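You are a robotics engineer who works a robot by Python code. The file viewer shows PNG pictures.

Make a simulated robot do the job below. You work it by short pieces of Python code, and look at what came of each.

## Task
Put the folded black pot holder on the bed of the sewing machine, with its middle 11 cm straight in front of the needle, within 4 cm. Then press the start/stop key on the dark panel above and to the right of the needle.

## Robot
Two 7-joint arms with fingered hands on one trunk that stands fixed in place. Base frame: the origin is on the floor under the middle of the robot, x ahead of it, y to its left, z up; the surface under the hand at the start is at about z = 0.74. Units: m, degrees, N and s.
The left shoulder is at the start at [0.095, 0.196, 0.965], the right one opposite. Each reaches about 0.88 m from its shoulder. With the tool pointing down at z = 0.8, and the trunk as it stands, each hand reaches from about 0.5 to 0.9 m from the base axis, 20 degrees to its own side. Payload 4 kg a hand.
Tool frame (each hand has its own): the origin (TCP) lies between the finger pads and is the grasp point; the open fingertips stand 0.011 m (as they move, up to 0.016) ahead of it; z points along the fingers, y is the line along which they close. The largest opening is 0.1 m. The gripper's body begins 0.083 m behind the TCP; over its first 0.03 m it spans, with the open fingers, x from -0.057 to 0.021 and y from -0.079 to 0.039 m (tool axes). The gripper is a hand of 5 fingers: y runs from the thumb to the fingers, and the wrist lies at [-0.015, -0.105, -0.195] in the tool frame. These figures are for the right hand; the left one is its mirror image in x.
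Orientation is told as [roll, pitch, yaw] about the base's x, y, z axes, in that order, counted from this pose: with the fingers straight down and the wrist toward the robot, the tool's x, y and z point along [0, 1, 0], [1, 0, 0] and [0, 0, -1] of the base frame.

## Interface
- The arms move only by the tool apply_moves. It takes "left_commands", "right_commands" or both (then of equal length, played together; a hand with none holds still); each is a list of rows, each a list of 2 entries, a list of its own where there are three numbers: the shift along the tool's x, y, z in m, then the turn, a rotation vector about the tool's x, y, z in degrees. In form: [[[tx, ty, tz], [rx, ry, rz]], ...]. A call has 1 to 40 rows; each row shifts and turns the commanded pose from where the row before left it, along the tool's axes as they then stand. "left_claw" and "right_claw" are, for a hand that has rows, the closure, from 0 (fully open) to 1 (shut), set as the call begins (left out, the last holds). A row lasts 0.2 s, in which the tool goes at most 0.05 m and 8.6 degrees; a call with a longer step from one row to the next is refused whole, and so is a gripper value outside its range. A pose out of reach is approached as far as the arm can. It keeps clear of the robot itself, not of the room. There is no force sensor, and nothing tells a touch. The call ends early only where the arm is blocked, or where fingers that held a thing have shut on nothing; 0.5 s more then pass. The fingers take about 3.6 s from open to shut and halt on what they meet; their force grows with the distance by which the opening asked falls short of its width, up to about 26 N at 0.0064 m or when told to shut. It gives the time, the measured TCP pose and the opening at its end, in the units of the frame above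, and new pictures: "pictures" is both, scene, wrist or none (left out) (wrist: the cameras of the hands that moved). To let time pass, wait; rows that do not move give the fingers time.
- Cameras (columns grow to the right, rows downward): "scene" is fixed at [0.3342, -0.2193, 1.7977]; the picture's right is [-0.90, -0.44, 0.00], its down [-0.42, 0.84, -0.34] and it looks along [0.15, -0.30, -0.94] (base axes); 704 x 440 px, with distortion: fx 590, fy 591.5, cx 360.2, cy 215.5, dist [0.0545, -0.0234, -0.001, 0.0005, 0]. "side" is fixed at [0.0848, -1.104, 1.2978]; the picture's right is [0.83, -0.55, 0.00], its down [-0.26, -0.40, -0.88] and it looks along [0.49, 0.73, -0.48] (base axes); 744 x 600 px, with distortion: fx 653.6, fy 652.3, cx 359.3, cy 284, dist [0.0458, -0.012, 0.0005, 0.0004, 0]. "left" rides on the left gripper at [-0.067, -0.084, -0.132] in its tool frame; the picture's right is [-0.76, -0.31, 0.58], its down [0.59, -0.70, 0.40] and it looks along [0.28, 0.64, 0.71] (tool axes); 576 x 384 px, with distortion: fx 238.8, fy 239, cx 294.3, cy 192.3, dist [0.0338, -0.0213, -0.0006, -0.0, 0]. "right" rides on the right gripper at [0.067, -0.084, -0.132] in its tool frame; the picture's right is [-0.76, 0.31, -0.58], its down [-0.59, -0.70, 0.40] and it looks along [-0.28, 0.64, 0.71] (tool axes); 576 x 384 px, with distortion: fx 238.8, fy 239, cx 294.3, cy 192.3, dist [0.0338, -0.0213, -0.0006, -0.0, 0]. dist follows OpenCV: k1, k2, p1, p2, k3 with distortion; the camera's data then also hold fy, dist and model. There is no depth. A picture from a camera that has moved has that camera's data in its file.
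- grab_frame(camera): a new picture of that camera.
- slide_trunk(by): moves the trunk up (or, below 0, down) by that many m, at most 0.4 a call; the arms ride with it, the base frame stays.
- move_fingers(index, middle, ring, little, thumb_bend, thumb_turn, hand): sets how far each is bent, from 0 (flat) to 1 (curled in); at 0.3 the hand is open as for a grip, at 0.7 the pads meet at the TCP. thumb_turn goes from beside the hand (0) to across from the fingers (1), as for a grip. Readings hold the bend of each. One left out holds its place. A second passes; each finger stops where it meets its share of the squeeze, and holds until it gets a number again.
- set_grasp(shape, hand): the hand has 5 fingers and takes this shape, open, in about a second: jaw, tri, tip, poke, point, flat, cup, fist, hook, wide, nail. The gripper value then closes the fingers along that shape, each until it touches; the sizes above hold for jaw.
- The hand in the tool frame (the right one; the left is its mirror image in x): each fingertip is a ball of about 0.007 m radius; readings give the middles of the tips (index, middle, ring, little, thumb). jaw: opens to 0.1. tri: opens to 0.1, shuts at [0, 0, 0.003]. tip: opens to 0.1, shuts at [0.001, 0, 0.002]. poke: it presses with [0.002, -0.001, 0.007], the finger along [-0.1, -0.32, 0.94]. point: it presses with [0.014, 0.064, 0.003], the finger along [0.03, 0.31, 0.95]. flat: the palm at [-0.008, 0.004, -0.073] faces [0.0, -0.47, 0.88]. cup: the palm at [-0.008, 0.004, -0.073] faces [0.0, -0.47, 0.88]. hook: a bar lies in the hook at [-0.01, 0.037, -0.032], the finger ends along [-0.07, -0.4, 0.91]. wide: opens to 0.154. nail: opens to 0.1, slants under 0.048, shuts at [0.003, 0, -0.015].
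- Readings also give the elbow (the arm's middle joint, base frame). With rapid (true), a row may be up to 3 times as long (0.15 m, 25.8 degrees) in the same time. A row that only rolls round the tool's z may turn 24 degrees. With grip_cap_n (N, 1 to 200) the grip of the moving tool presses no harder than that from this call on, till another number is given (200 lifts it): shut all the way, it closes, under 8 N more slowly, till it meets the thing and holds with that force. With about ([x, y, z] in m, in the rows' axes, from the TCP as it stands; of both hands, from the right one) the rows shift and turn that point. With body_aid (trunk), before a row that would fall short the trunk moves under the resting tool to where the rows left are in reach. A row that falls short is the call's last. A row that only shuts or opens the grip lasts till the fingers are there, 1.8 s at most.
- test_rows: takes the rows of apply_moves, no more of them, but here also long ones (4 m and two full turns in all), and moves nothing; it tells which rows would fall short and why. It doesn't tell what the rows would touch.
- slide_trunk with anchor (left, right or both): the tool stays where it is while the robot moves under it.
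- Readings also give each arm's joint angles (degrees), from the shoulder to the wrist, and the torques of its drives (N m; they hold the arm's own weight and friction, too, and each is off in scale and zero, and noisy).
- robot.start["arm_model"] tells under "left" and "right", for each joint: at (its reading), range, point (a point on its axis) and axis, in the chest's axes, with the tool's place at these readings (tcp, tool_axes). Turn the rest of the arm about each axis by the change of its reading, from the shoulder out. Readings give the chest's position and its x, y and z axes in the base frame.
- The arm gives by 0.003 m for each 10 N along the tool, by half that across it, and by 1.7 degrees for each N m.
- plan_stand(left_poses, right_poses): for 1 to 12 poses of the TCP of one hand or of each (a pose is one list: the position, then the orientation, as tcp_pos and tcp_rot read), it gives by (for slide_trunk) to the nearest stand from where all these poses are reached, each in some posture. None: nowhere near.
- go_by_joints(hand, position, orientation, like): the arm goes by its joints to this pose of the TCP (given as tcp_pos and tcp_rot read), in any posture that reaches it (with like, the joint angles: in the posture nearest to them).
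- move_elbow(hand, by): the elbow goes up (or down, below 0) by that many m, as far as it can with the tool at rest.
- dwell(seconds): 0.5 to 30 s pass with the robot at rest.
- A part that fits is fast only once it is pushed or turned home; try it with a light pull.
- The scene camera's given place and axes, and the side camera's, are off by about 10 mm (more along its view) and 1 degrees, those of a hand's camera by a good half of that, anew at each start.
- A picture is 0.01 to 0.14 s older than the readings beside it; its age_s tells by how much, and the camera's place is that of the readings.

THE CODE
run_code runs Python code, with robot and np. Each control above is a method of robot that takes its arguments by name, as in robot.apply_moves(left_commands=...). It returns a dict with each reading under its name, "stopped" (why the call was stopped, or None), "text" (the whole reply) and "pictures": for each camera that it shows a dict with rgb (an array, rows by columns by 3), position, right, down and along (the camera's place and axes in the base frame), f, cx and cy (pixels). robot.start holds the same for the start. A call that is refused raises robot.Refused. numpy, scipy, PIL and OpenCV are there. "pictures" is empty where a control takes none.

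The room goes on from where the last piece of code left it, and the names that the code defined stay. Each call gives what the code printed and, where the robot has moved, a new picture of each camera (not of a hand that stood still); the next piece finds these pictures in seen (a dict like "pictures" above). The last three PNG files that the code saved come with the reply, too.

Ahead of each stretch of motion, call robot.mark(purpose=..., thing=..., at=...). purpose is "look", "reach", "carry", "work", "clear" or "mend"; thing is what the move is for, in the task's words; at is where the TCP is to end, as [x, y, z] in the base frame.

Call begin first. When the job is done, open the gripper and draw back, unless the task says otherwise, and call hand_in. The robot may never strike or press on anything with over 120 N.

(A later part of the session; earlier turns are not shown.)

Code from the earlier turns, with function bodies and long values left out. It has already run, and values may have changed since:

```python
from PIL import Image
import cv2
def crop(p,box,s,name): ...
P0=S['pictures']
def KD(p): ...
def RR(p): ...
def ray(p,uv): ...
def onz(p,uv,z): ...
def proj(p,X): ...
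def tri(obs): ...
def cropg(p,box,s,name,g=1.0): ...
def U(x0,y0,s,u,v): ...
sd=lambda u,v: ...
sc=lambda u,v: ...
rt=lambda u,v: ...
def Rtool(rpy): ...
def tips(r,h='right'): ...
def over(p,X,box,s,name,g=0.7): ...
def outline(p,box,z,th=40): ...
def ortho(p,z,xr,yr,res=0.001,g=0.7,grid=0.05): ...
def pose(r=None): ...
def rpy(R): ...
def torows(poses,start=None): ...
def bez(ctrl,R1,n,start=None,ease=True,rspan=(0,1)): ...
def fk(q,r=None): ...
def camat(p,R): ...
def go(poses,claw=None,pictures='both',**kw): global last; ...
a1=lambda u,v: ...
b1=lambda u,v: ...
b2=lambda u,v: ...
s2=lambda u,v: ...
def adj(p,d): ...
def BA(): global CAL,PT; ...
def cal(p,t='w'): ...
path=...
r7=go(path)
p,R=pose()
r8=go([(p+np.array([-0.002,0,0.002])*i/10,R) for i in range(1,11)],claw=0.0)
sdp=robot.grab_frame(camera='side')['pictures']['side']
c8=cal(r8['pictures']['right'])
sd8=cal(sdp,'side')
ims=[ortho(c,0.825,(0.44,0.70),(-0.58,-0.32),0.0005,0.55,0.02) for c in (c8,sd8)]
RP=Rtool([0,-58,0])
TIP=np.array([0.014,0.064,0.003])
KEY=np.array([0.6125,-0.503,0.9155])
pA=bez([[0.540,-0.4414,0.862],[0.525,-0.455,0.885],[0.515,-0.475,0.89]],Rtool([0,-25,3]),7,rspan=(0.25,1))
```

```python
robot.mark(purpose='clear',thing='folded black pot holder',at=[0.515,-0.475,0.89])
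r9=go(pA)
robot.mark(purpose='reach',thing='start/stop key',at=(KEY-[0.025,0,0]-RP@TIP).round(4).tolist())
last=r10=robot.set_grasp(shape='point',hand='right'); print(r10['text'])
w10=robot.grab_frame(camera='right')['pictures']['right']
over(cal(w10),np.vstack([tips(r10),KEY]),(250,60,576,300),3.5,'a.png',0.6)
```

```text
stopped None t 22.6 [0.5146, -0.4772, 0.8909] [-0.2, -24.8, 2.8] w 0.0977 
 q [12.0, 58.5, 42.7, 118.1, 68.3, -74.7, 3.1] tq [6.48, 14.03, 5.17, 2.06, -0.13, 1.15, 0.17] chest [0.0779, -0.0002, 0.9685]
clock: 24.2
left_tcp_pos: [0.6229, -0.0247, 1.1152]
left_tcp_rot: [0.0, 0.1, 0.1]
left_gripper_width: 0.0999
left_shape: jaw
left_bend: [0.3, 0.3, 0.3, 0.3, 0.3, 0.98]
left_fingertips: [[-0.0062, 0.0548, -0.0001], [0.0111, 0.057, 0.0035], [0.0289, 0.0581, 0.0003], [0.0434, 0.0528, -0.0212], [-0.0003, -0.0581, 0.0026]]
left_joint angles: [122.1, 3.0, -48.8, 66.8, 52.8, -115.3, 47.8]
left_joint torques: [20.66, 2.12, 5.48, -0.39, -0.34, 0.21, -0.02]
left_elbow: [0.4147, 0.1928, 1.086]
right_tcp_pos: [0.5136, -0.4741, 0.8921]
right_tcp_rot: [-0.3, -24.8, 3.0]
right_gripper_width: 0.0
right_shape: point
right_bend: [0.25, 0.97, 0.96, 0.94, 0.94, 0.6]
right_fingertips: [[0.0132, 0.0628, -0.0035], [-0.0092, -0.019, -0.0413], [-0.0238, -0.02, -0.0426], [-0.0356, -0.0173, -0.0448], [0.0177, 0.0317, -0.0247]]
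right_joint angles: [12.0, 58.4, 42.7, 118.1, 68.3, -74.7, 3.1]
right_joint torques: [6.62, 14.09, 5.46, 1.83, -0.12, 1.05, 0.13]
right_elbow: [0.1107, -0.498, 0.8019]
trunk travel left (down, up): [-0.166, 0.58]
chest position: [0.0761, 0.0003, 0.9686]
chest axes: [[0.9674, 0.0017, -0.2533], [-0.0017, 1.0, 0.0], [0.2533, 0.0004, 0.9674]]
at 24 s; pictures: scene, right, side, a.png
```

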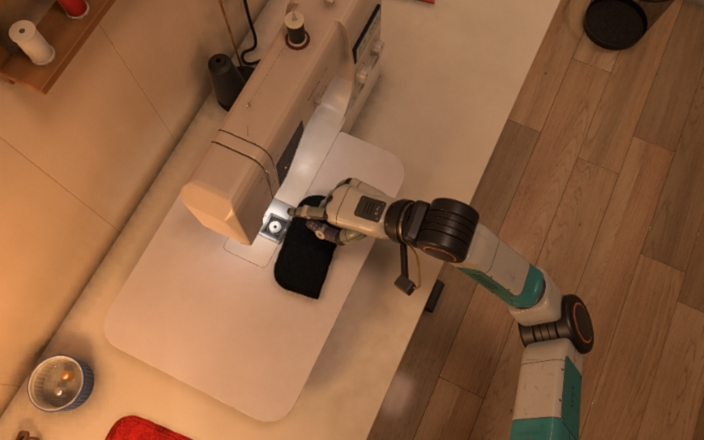

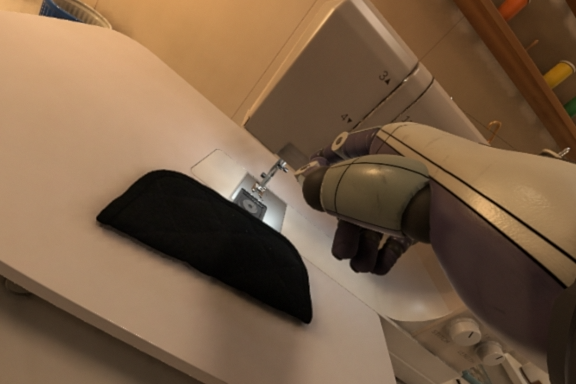

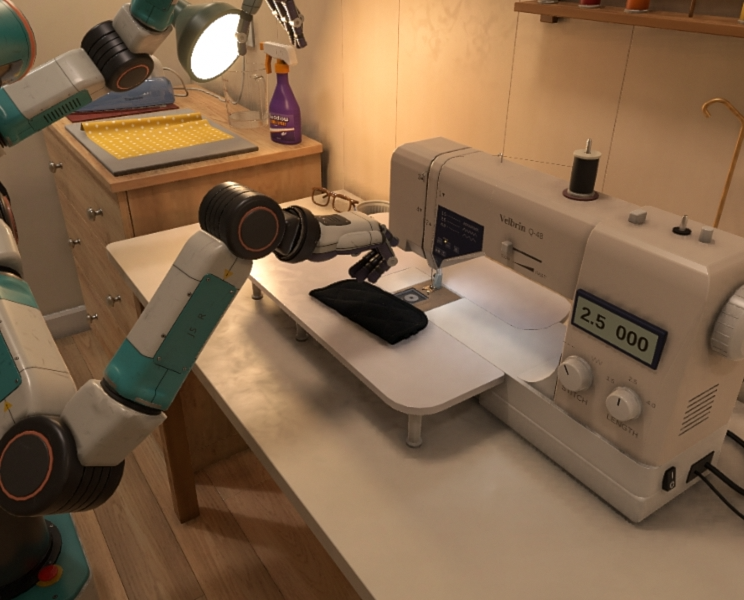

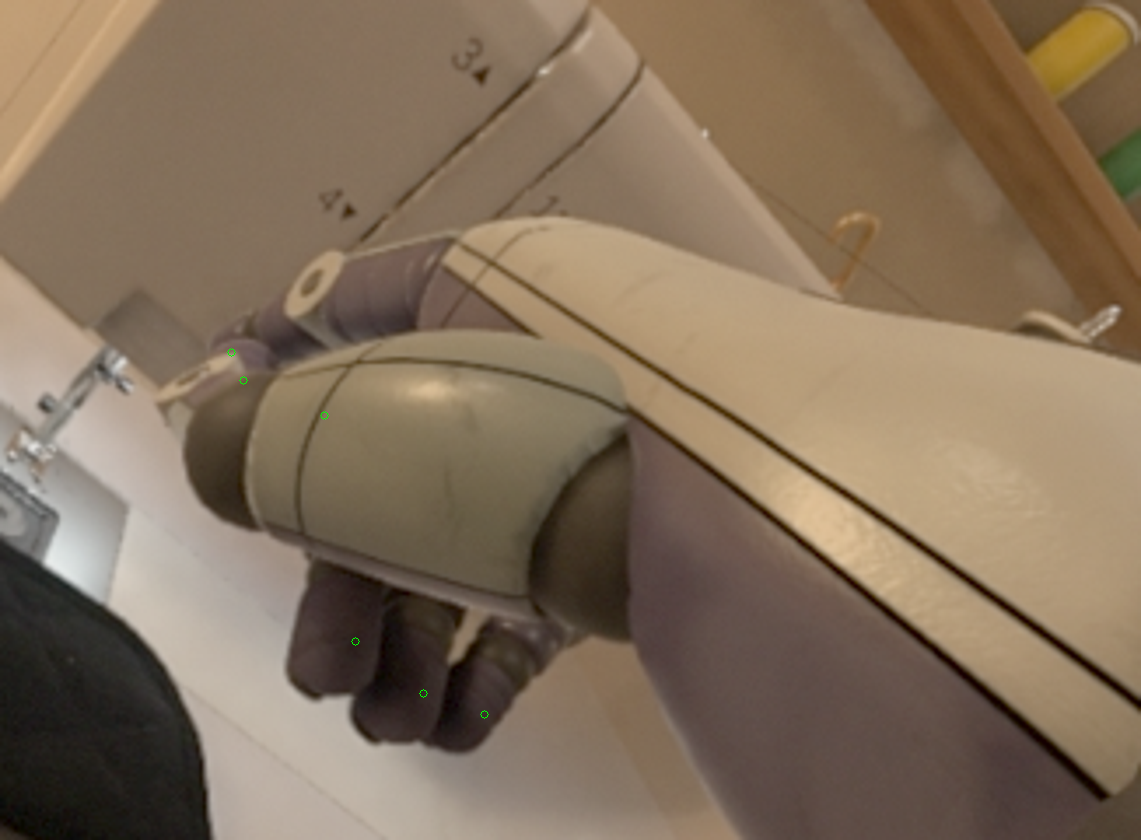

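```python
def face(p,x=0.6125,yr=(-0.475,-0.555),zr=(0.96,0.885),res=0.00015,g=0.6,img=None,grid=True):
    ys=np.arange(yr[0],yr[1],-res); zs=np.arange(zr[0],zr[1],-res); Y,Z=np.meshgrid(ys,zs)
    uv=proj(p,np.stack([np.full(Y.size,x),Y.ravel(),Z.ravel()],1)).astype(np.float32)
    a=((p['rgb'] if img is None else img)/255.).astype(np.float32)
    im=cv2.remap(a,uv[:,0].reshape(Y.shape),uv[:,1].reshape(Y.shape),cv2.INTER_LANCZOS4)
    im=(255*np.clip(im*2.2,0,1)**g).astype(np.uint8)
    if grid:
      for y in np.arange(-0.40,-0.62,-0.01):
        c=int(round((yr[0]-y)/res)); cv2.line(im,(c,0),(c,8),(0,255,0)); cv2.putText(im,f'{y:.2f}',(c-18,20),0,0.35,(0,255,0))
      for z in np.arange(0.86,1.0,0.01):
        c=int(round((zr[0]-z)/res)); cv2.line(im,(0,c),(8,c),(0,255,0)); cv2.putText(im,f'{z:.2f}',(10,c+4),0,0.35,(0,255,0))
    return im
sds=[robot.grab_frame(camera='side')['pictures']['side'] for _ in range(8)]
sav=np.mean([s['rgb'] for s in sds],0)
Image.fromarray(np.hstack([face(CV['r1'],g=0.9),face(CV['side'],img=sav,g=0.9)])).save('a.png')
cropg(r9['pictures']['right'],(250,60,576,300),3.5,'b.png',0.6)
over(cal(sds[0],'side'),tips(r10),(300,190,500,330),5,'c.png',0.5)
```

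```text
at 24 s; pictures: a.png, b.png, c.png
```

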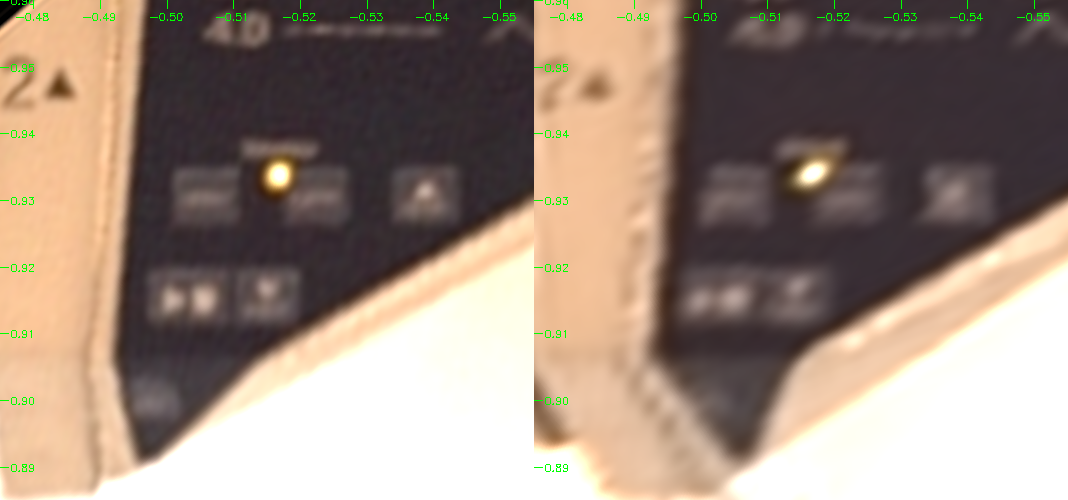

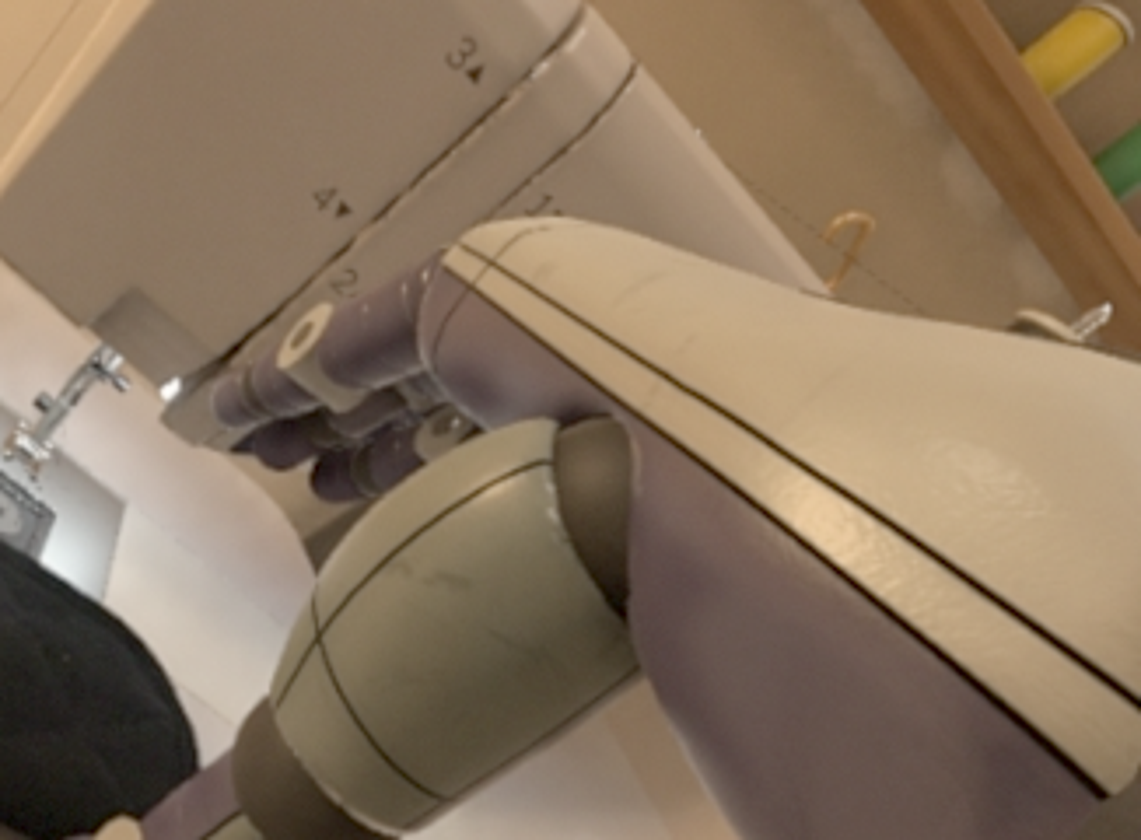

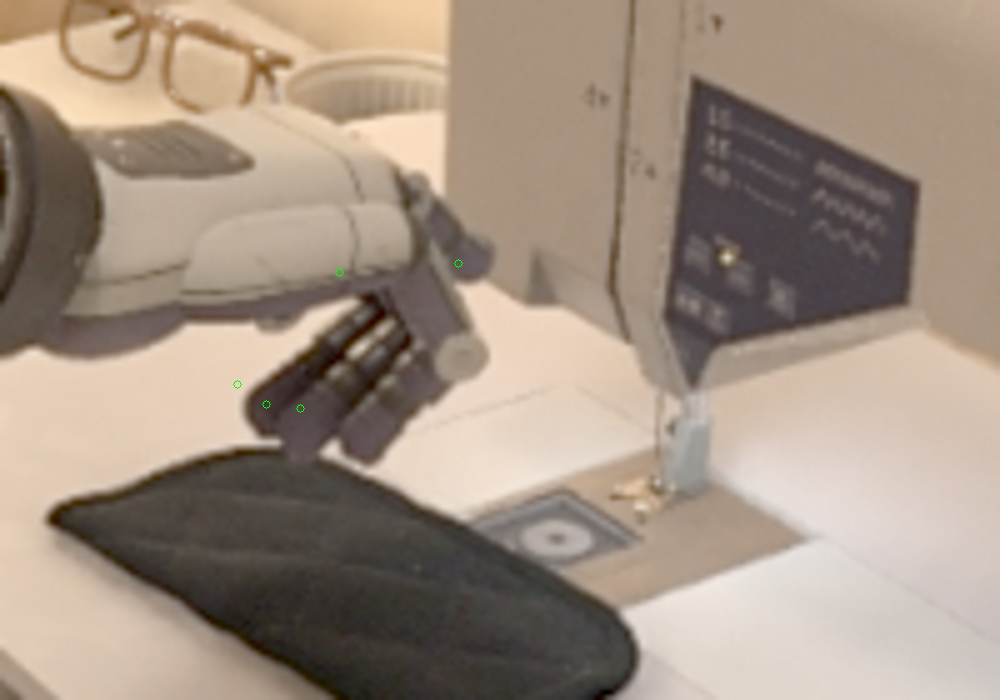

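```python
RP=Rtool([0,-50,0]); BALL=np.array([0.0135,0.0623,-0.0036]); KEY=np.array([0.6125,-0.5028,0.9155])
pre=KEY-[0.007+0.012,0,0]-RP@BALL
robot.mark(purpose='reach',thing='start/stop key',at=pre.round(4).tolist())
path=bez([pre+[-0.02,0,0.004],pre],RP,7,rspan=(0,0.9))
for q,Q in path: print(q+Q@BALL)
t=robot.test_rows(right_commands=torows(path)); print(t['text'])
if t['text'].startswith('every'):
    r11=go(path); print(tips(r11),r11['right_fingertips'][0],r11['right_elbow'])
    s11=robot.grab_frame(camera='side')['pictures']['side']
    X=np.vstack([tips(r11)[:1],KEY])
    over(cal(r11['pictures']['right']),X,(270,110,390,210),9,'a.png',0.5)
    over(cal(s11,'side'),X,(395,220,475,280),14,'b.png',0.5)
    over(cal(r11['pictures']['scene'],'scene'),X,(255,145,335,215),12,'c.png',0.5)
```

```text
[ 0.5693 -0.4629  0.9212]
[ 0.5716 -0.4709  0.9207]
[ 0.5745 -0.4804  0.92  ]
[ 0.5782 -0.4898  0.9189]
[ 0.5826 -0.4975  0.9179]
[ 0.5876 -0.5019  0.9171]
[ 0.5935 -0.5028  0.9155]
every row is in reach
right fingertips at the last pose, as now bent (base frame): [[0.594, -0.505, 0.915], [0.513, -0.528, 0.876], [0.511, -0.543, 0.877], [0.511, -0.555, 0.88], [0.559, -0.501, 0.905]]
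stopped None t 26.0 [0.5562, -0.519, 0.8651] [0.1, -49.9, -0.2] w 0.0932 
 q [13.3, 39.6, 43.2, 112.1, 67.3, -48.9, -19.1] tq [6.83, 13.16, 4.23, 4.78, 0.18, 1.17, 0.18] chest [0.0767, -0.0006, 0.9691]
[[ 0.5929 -0.5053  0.9152]
 [ 0.5098 -0.5275  0.8799]
 [ 0.5032 -0.5421  0.8815]
 [ 0.5011 -0.5529  0.8867]
 [ 0.5565 -0.5011  0.9047]] [0.0138, 0.0619, -0.0042] [0.11, -0.4314, 0.711]
at 26 s; pictures: scene, right, side, a.png, b.png, c.png
```

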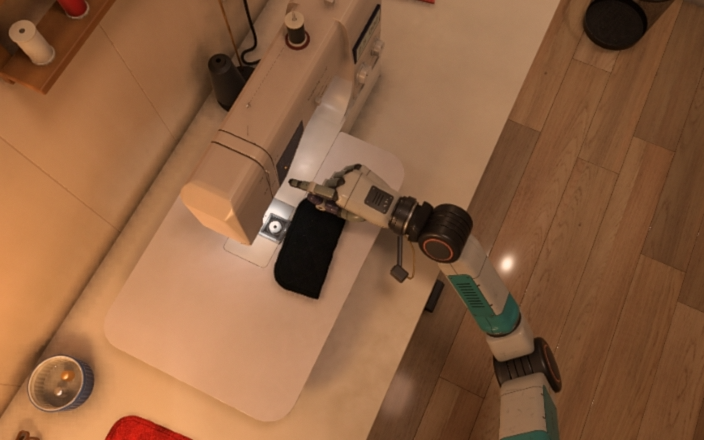

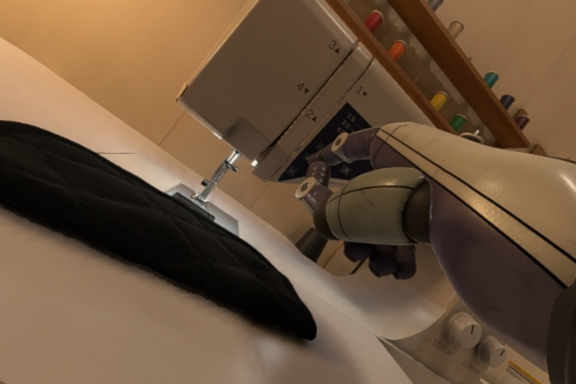

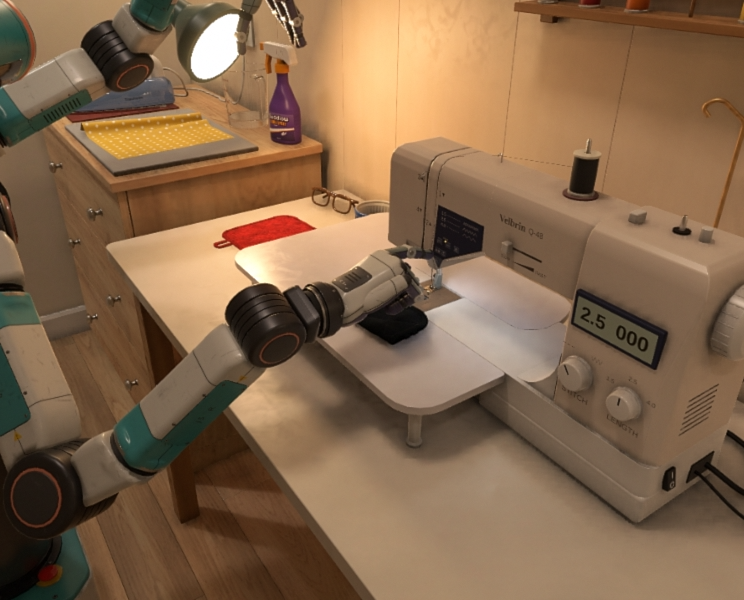

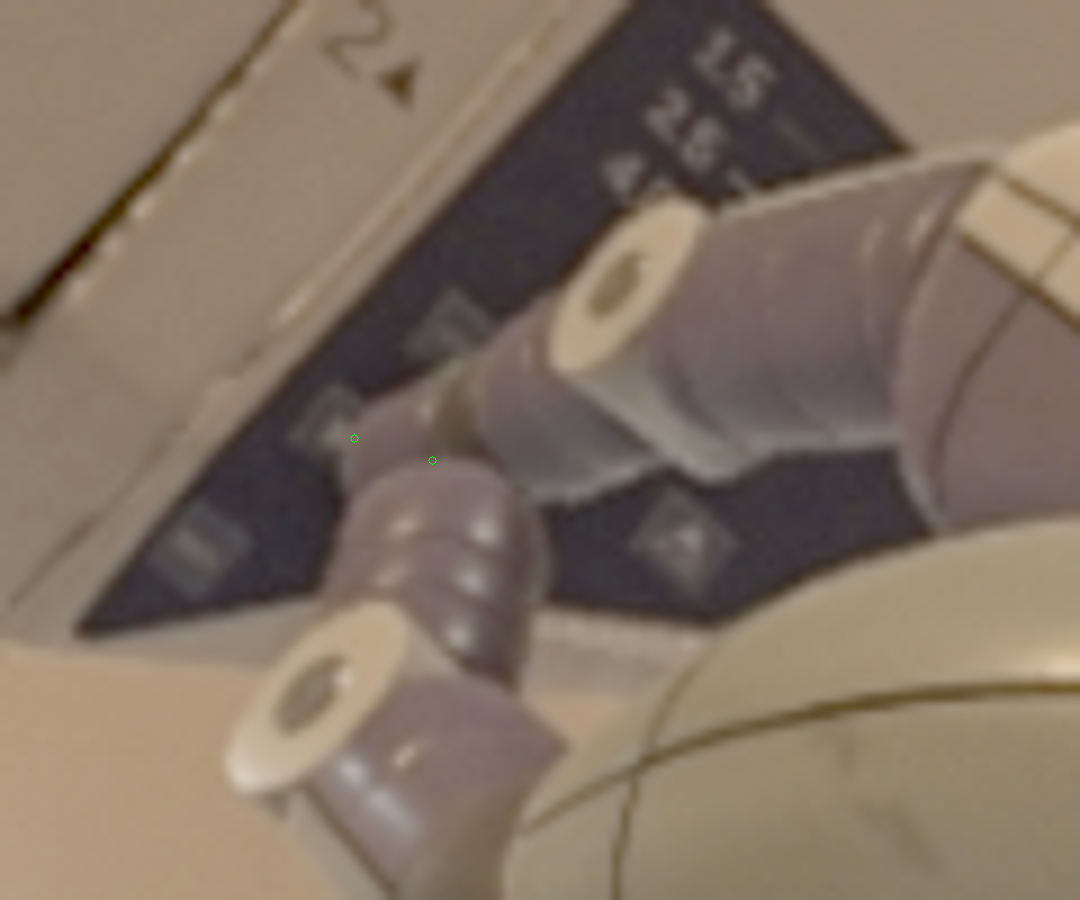

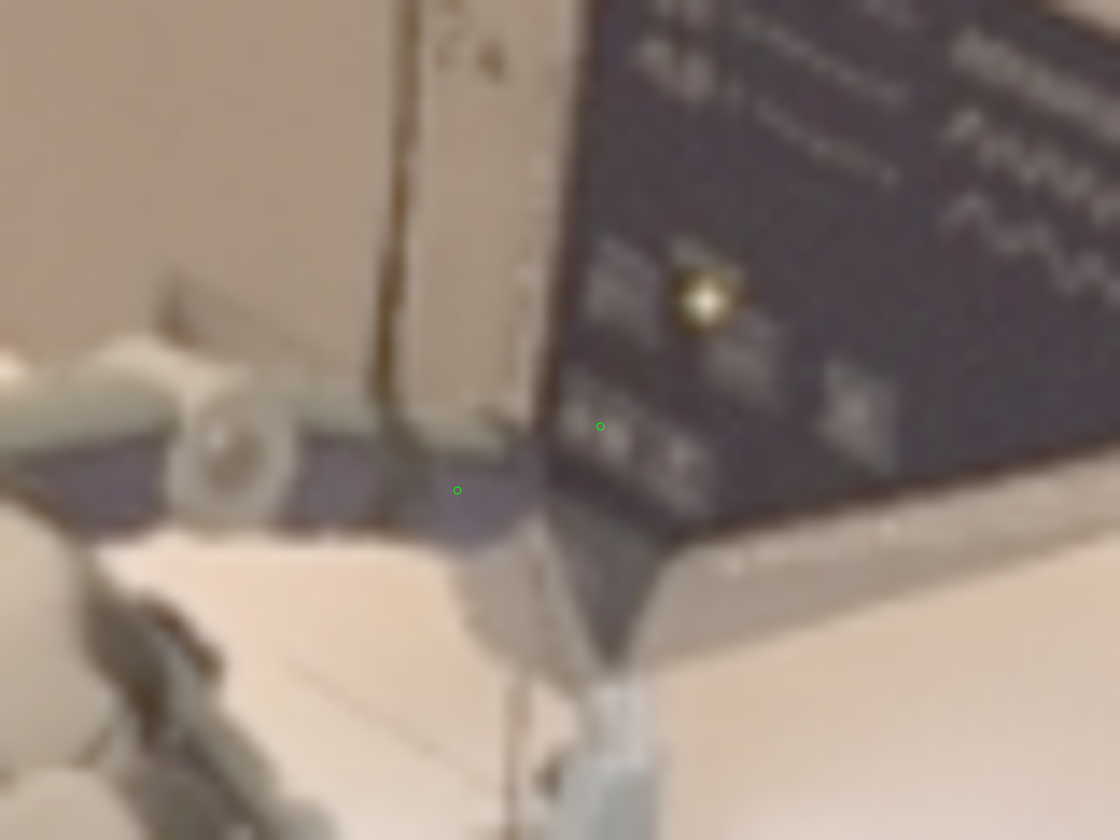

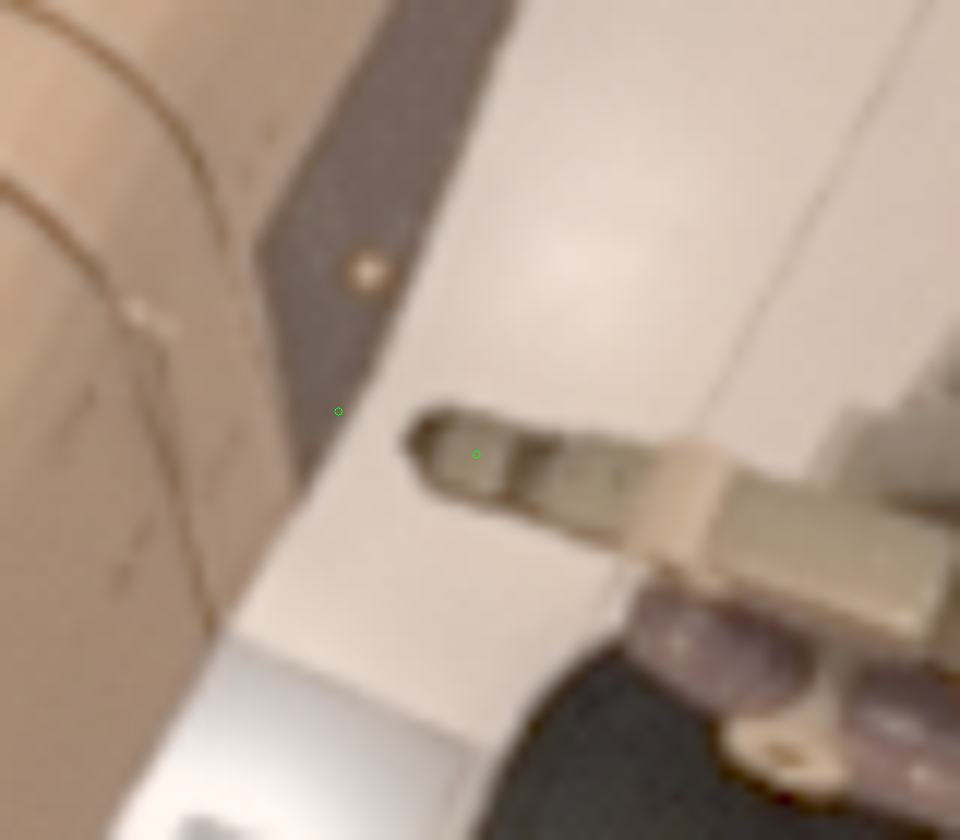

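```python
w11=cal(r11['pictures']['right']); w=lambda u,v:U(270,110,9,u,v)
print(proj(w11,PT['tri2'])-w(399,86),proj(w11,[0.6125,-0.5388,0.931])-w(683,542))
ob=[(w11,w(397,458)),(CV['side'],U(395,220,14,478,484)),(CV['scene'],U(255,145,12,452,450))]
print(tri(ob)); print(tri(ob[1:])); print(tri(ob[:2]))
Image.fromarray(np.hstack([face(CV['r1'],g=0.9),face(w11,g=0.7)])).save('a.png')
```

```text
[[-0.123  -0.7008]] [[ 0.1634 -0.8845]]
(array([ 0.5966, -0.5041,  0.9141]), [array([0.7, 0.2]), array([0. , 0.1]), array([-0.3,  0.3])])
(array([ 0.5962, -0.5046,  0.9146]), [array([ 0., -0.]), array([0., 0.])])
(array([ 0.597 , -0.5036,  0.9139]), [array([ 0., -0.]), array([0., 0.])])
at 26 s; pictures: a.png
```

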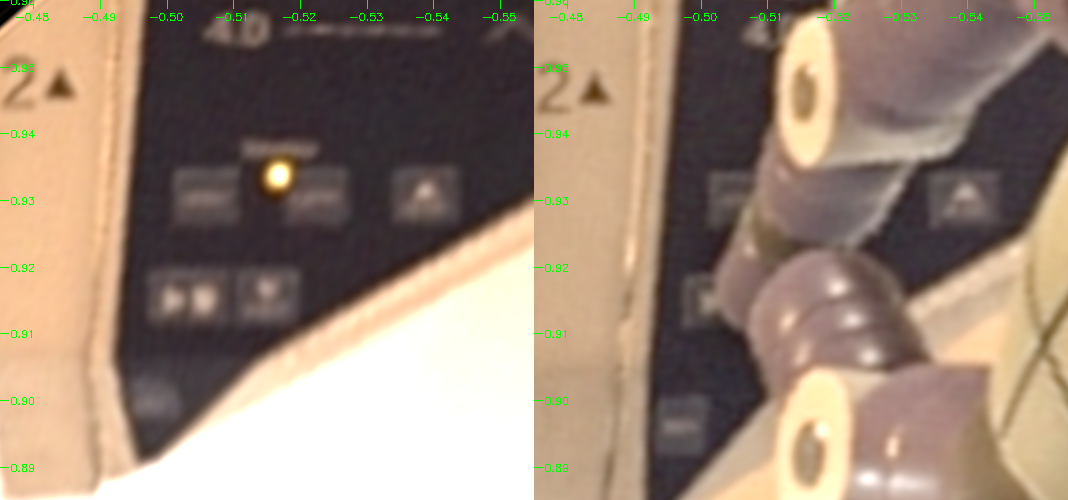

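```python
p,R=pose()
D=[[0.004,0.0018,0.001],[0.008,0.0018,0.001],[0.011,0.0018,0.001],[0.0138,0.0018,0.001],[0.016,0.0018,0.001]]
robot.mark(purpose='work',thing='start/stop key',at=(p+D[-1]).round(4).tolist())
r12=go([(p+np.array(d),R) for d in D]); print(tips(r12)[0],r12['right_fingertips'][0],r12['right_bend'])
s12=robot.grab_frame(camera='side')['pictures']['side']
X=np.vstack([tips(r12)[:1],KEY])
over(cal(r12['pictures']['right']),X,(270,110,390,210),9,'a.png',0.5)
over(cal(s12,'side'),X,(395,220,475,280),14,'b.png',0.5)
over(cal(r12['pictures']['scene'],'scene'),X,(255,145,335,215),12,'c.png',0.5)
```

```text
stopped None t 27.4 [0.569, -0.5174, 0.8678] [0.0, -51.1, -0.1] w 0.0932 
 q [15.3, 40.0, 40.7, 110.5, 66.7, -47.2, -19.4] tq [6.64, 12.15, 1.52, 3.05, -0.02, 0.89, 0.09] chest [0.076, -0.0, 0.9689]
[ 0.604  -0.5038  0.9158] [0.0137, 0.0593, -0.0029] [0.28, 1.0, 1.0, 1.0, 1.0, 0.86]
at 28 s; pictures: scene, right, side, a.png, b.png, c.png
```

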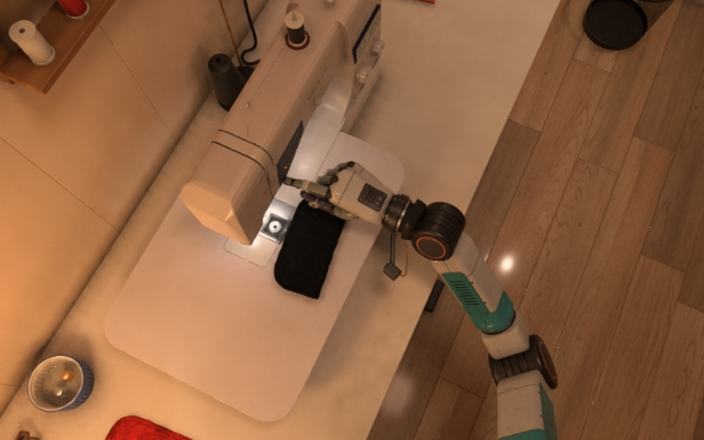

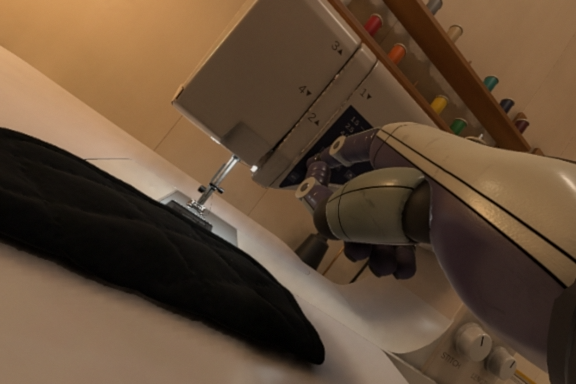

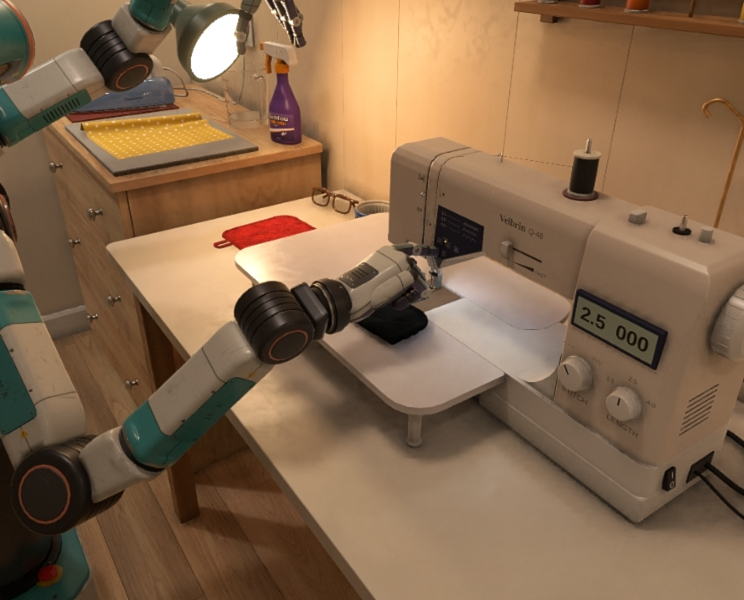

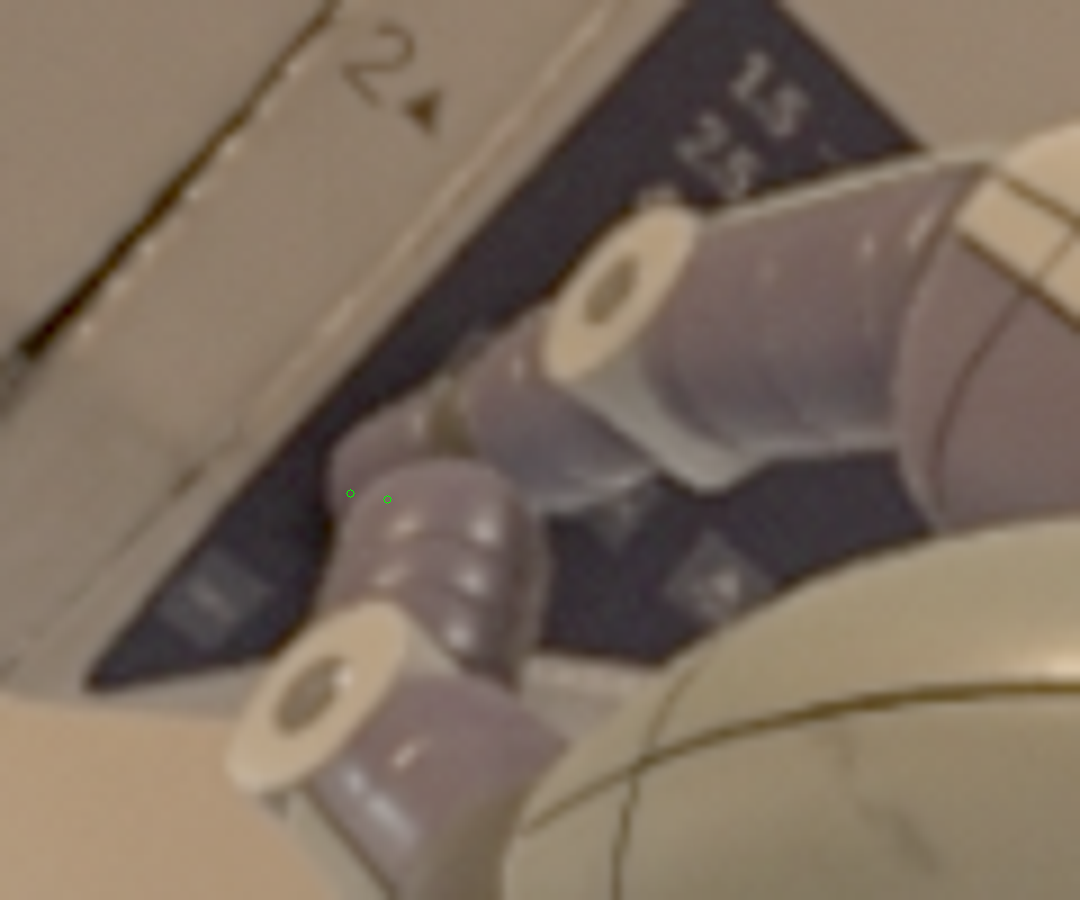

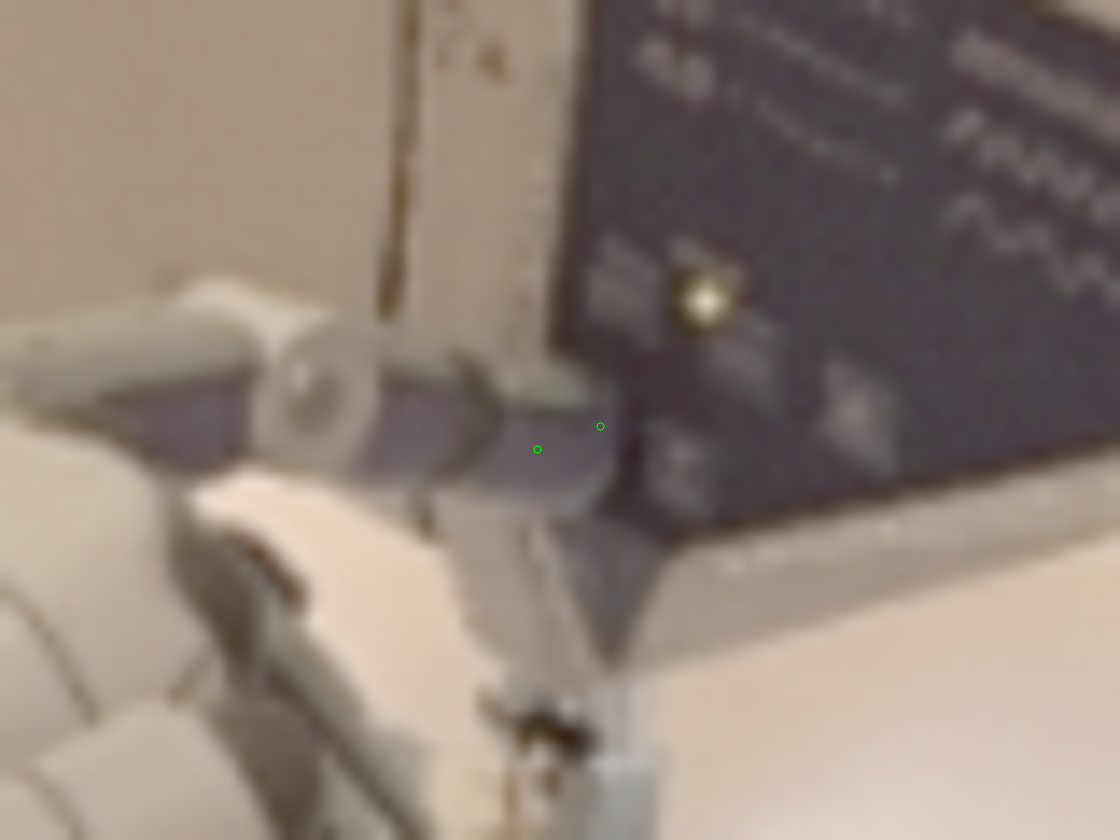

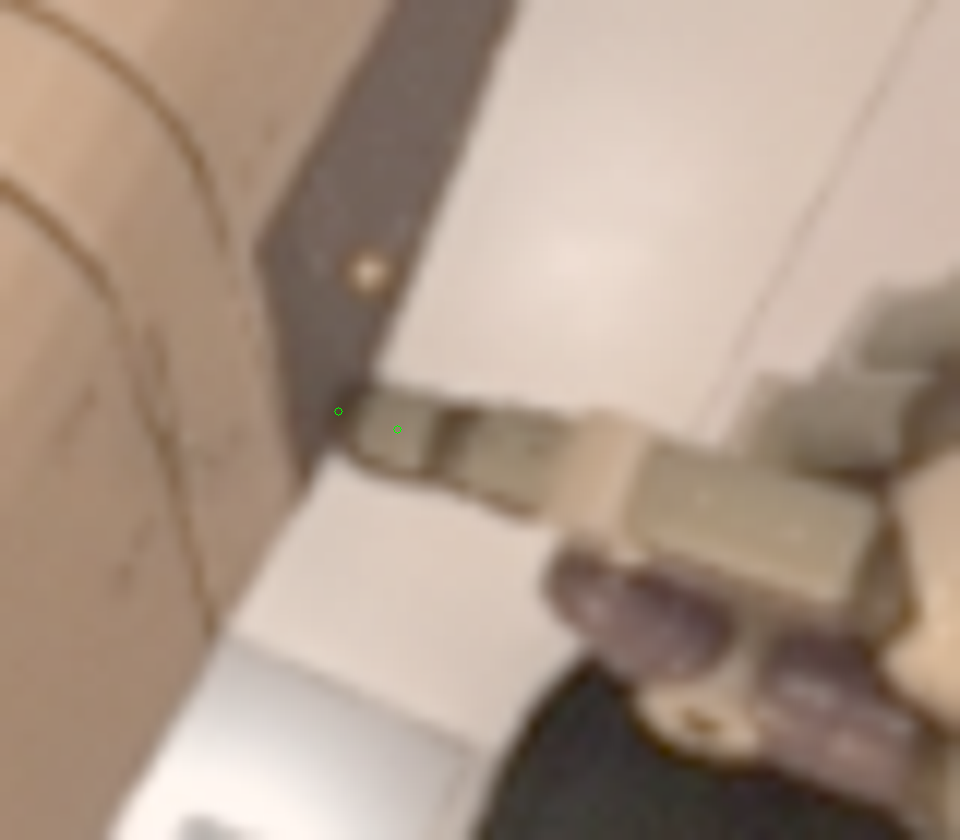

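```python
p,R=pose()
end=np.array([0.465,-0.52,0.925])
robot.mark(purpose='clear',thing='start/stop key',at=end.tolist())
path=bez([p+[-0.045,0,0],p+[-0.075,0,0.02],end],Rtool([0,-42,0]),7,rspan=(0.3,1))
t=robot.test_rows(right_commands=torows(path)); print(t['text'])
r13=go(path); print(r13['right_elbow'])
import time
fr=[]
for i in range(6):
    fr.append(robot.grab_frame(camera='side')['pictures']['side']); time.sleep(0.07)
Image.fromarray(np.hstack([cv2.resize(f['rgb'][225:305,420:460],None,fx=5,fy=5,interpolation=cv2.INTER_CUBIC) for f in [P0['side']]+fr])).save('a.png')
for c,pp,box in (('scene',r13['pictures']['scene'],(270,190,355,305)),('side',fr[-1],(305,276,432,350))):
    X=outline(cal(pp,c),box,0.825,55)[:,:2].astype(np.float32); m=cv2.moments(X*1000); print(c,m['m10']/m['m00'],m['m01']/m['m00'],cv2.minAreaRect(X*1000))
```

```text
every row is in reach
right fingertips at the last pose, as now bent (base frame): [[0.514, -0.506, 0.967], [0.426, -0.529, 0.946], [0.42, -0.543, 0.949], [0.42, -0.554, 0.954], [0.476, -0.502, 0.963]]
stopped None t 31.1 [0.469, -0.5218, 0.9251] [0.3, -41.0, -0.1] w 0.0932 
 q [5.3, 47.9, 60.3, 120.7, 73.3, -67.4, -7.5] tq [3.77, 14.13, 4.16, 2.19, 0.2, 1.21, 0.12] chest [0.076, 0.0004, 0.9683]
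[0.0781, -0.4658, 0.7546]
scene 541.1695390042304 -446.6292025550329 ((543.3490600585938, -447.49920654296875), (91.31306457519531, 179.4339141845703), 7.04339075088501)
side 540.0903933182134 -446.622946482971 ((541.098876953125, -437.0928649902344), (93.96382141113281, 208.40377807617188), 6.789460182189941)
at 34 s; pictures: scene, right, side, a.png
```

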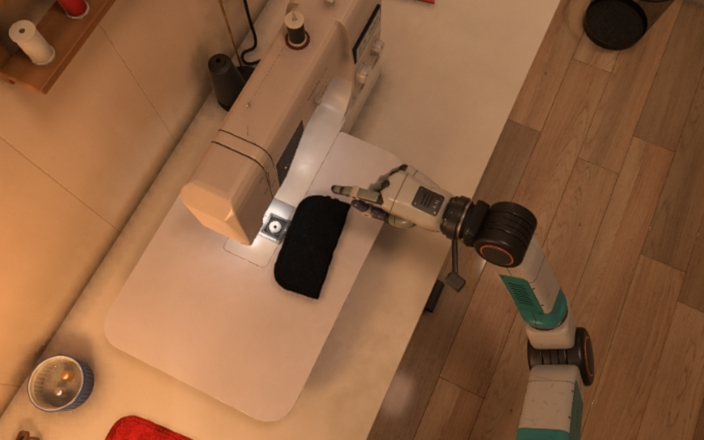

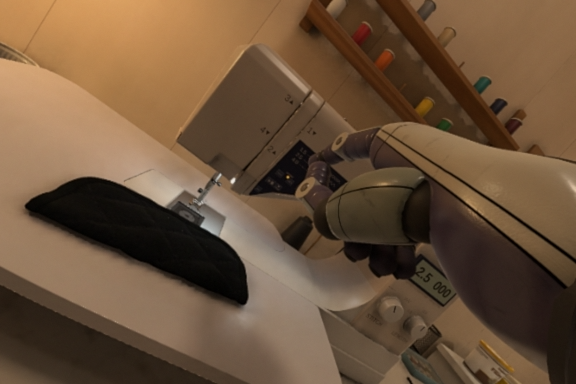

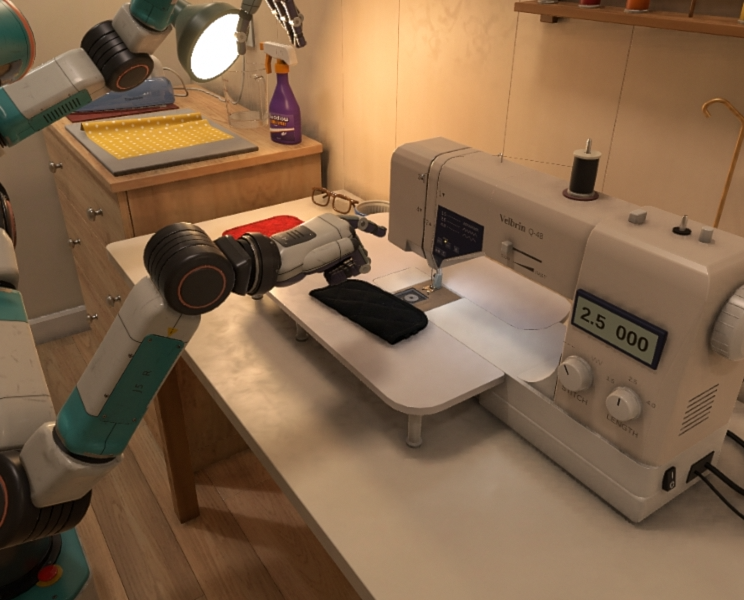

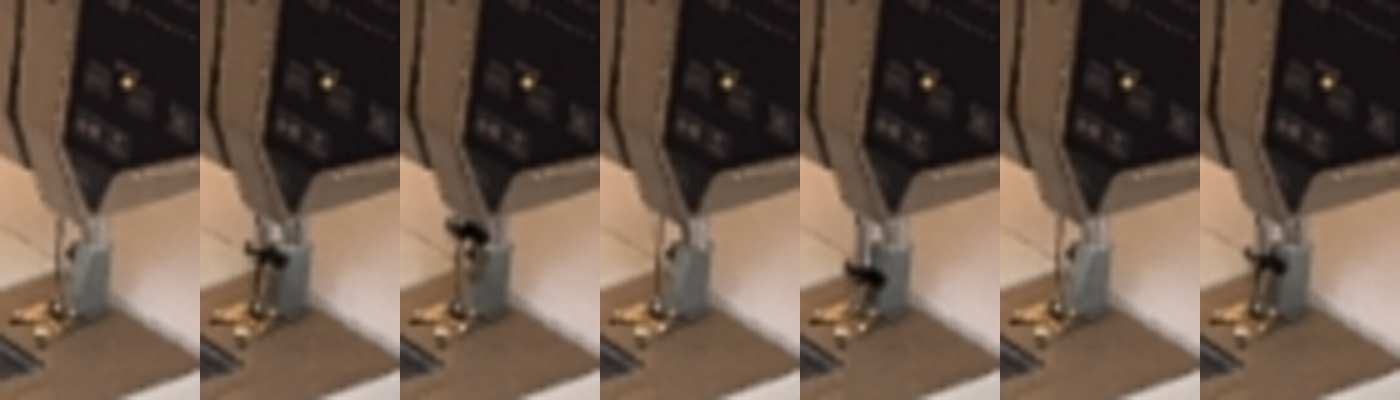

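Request:
hand_in()

```text
Handed in.
```

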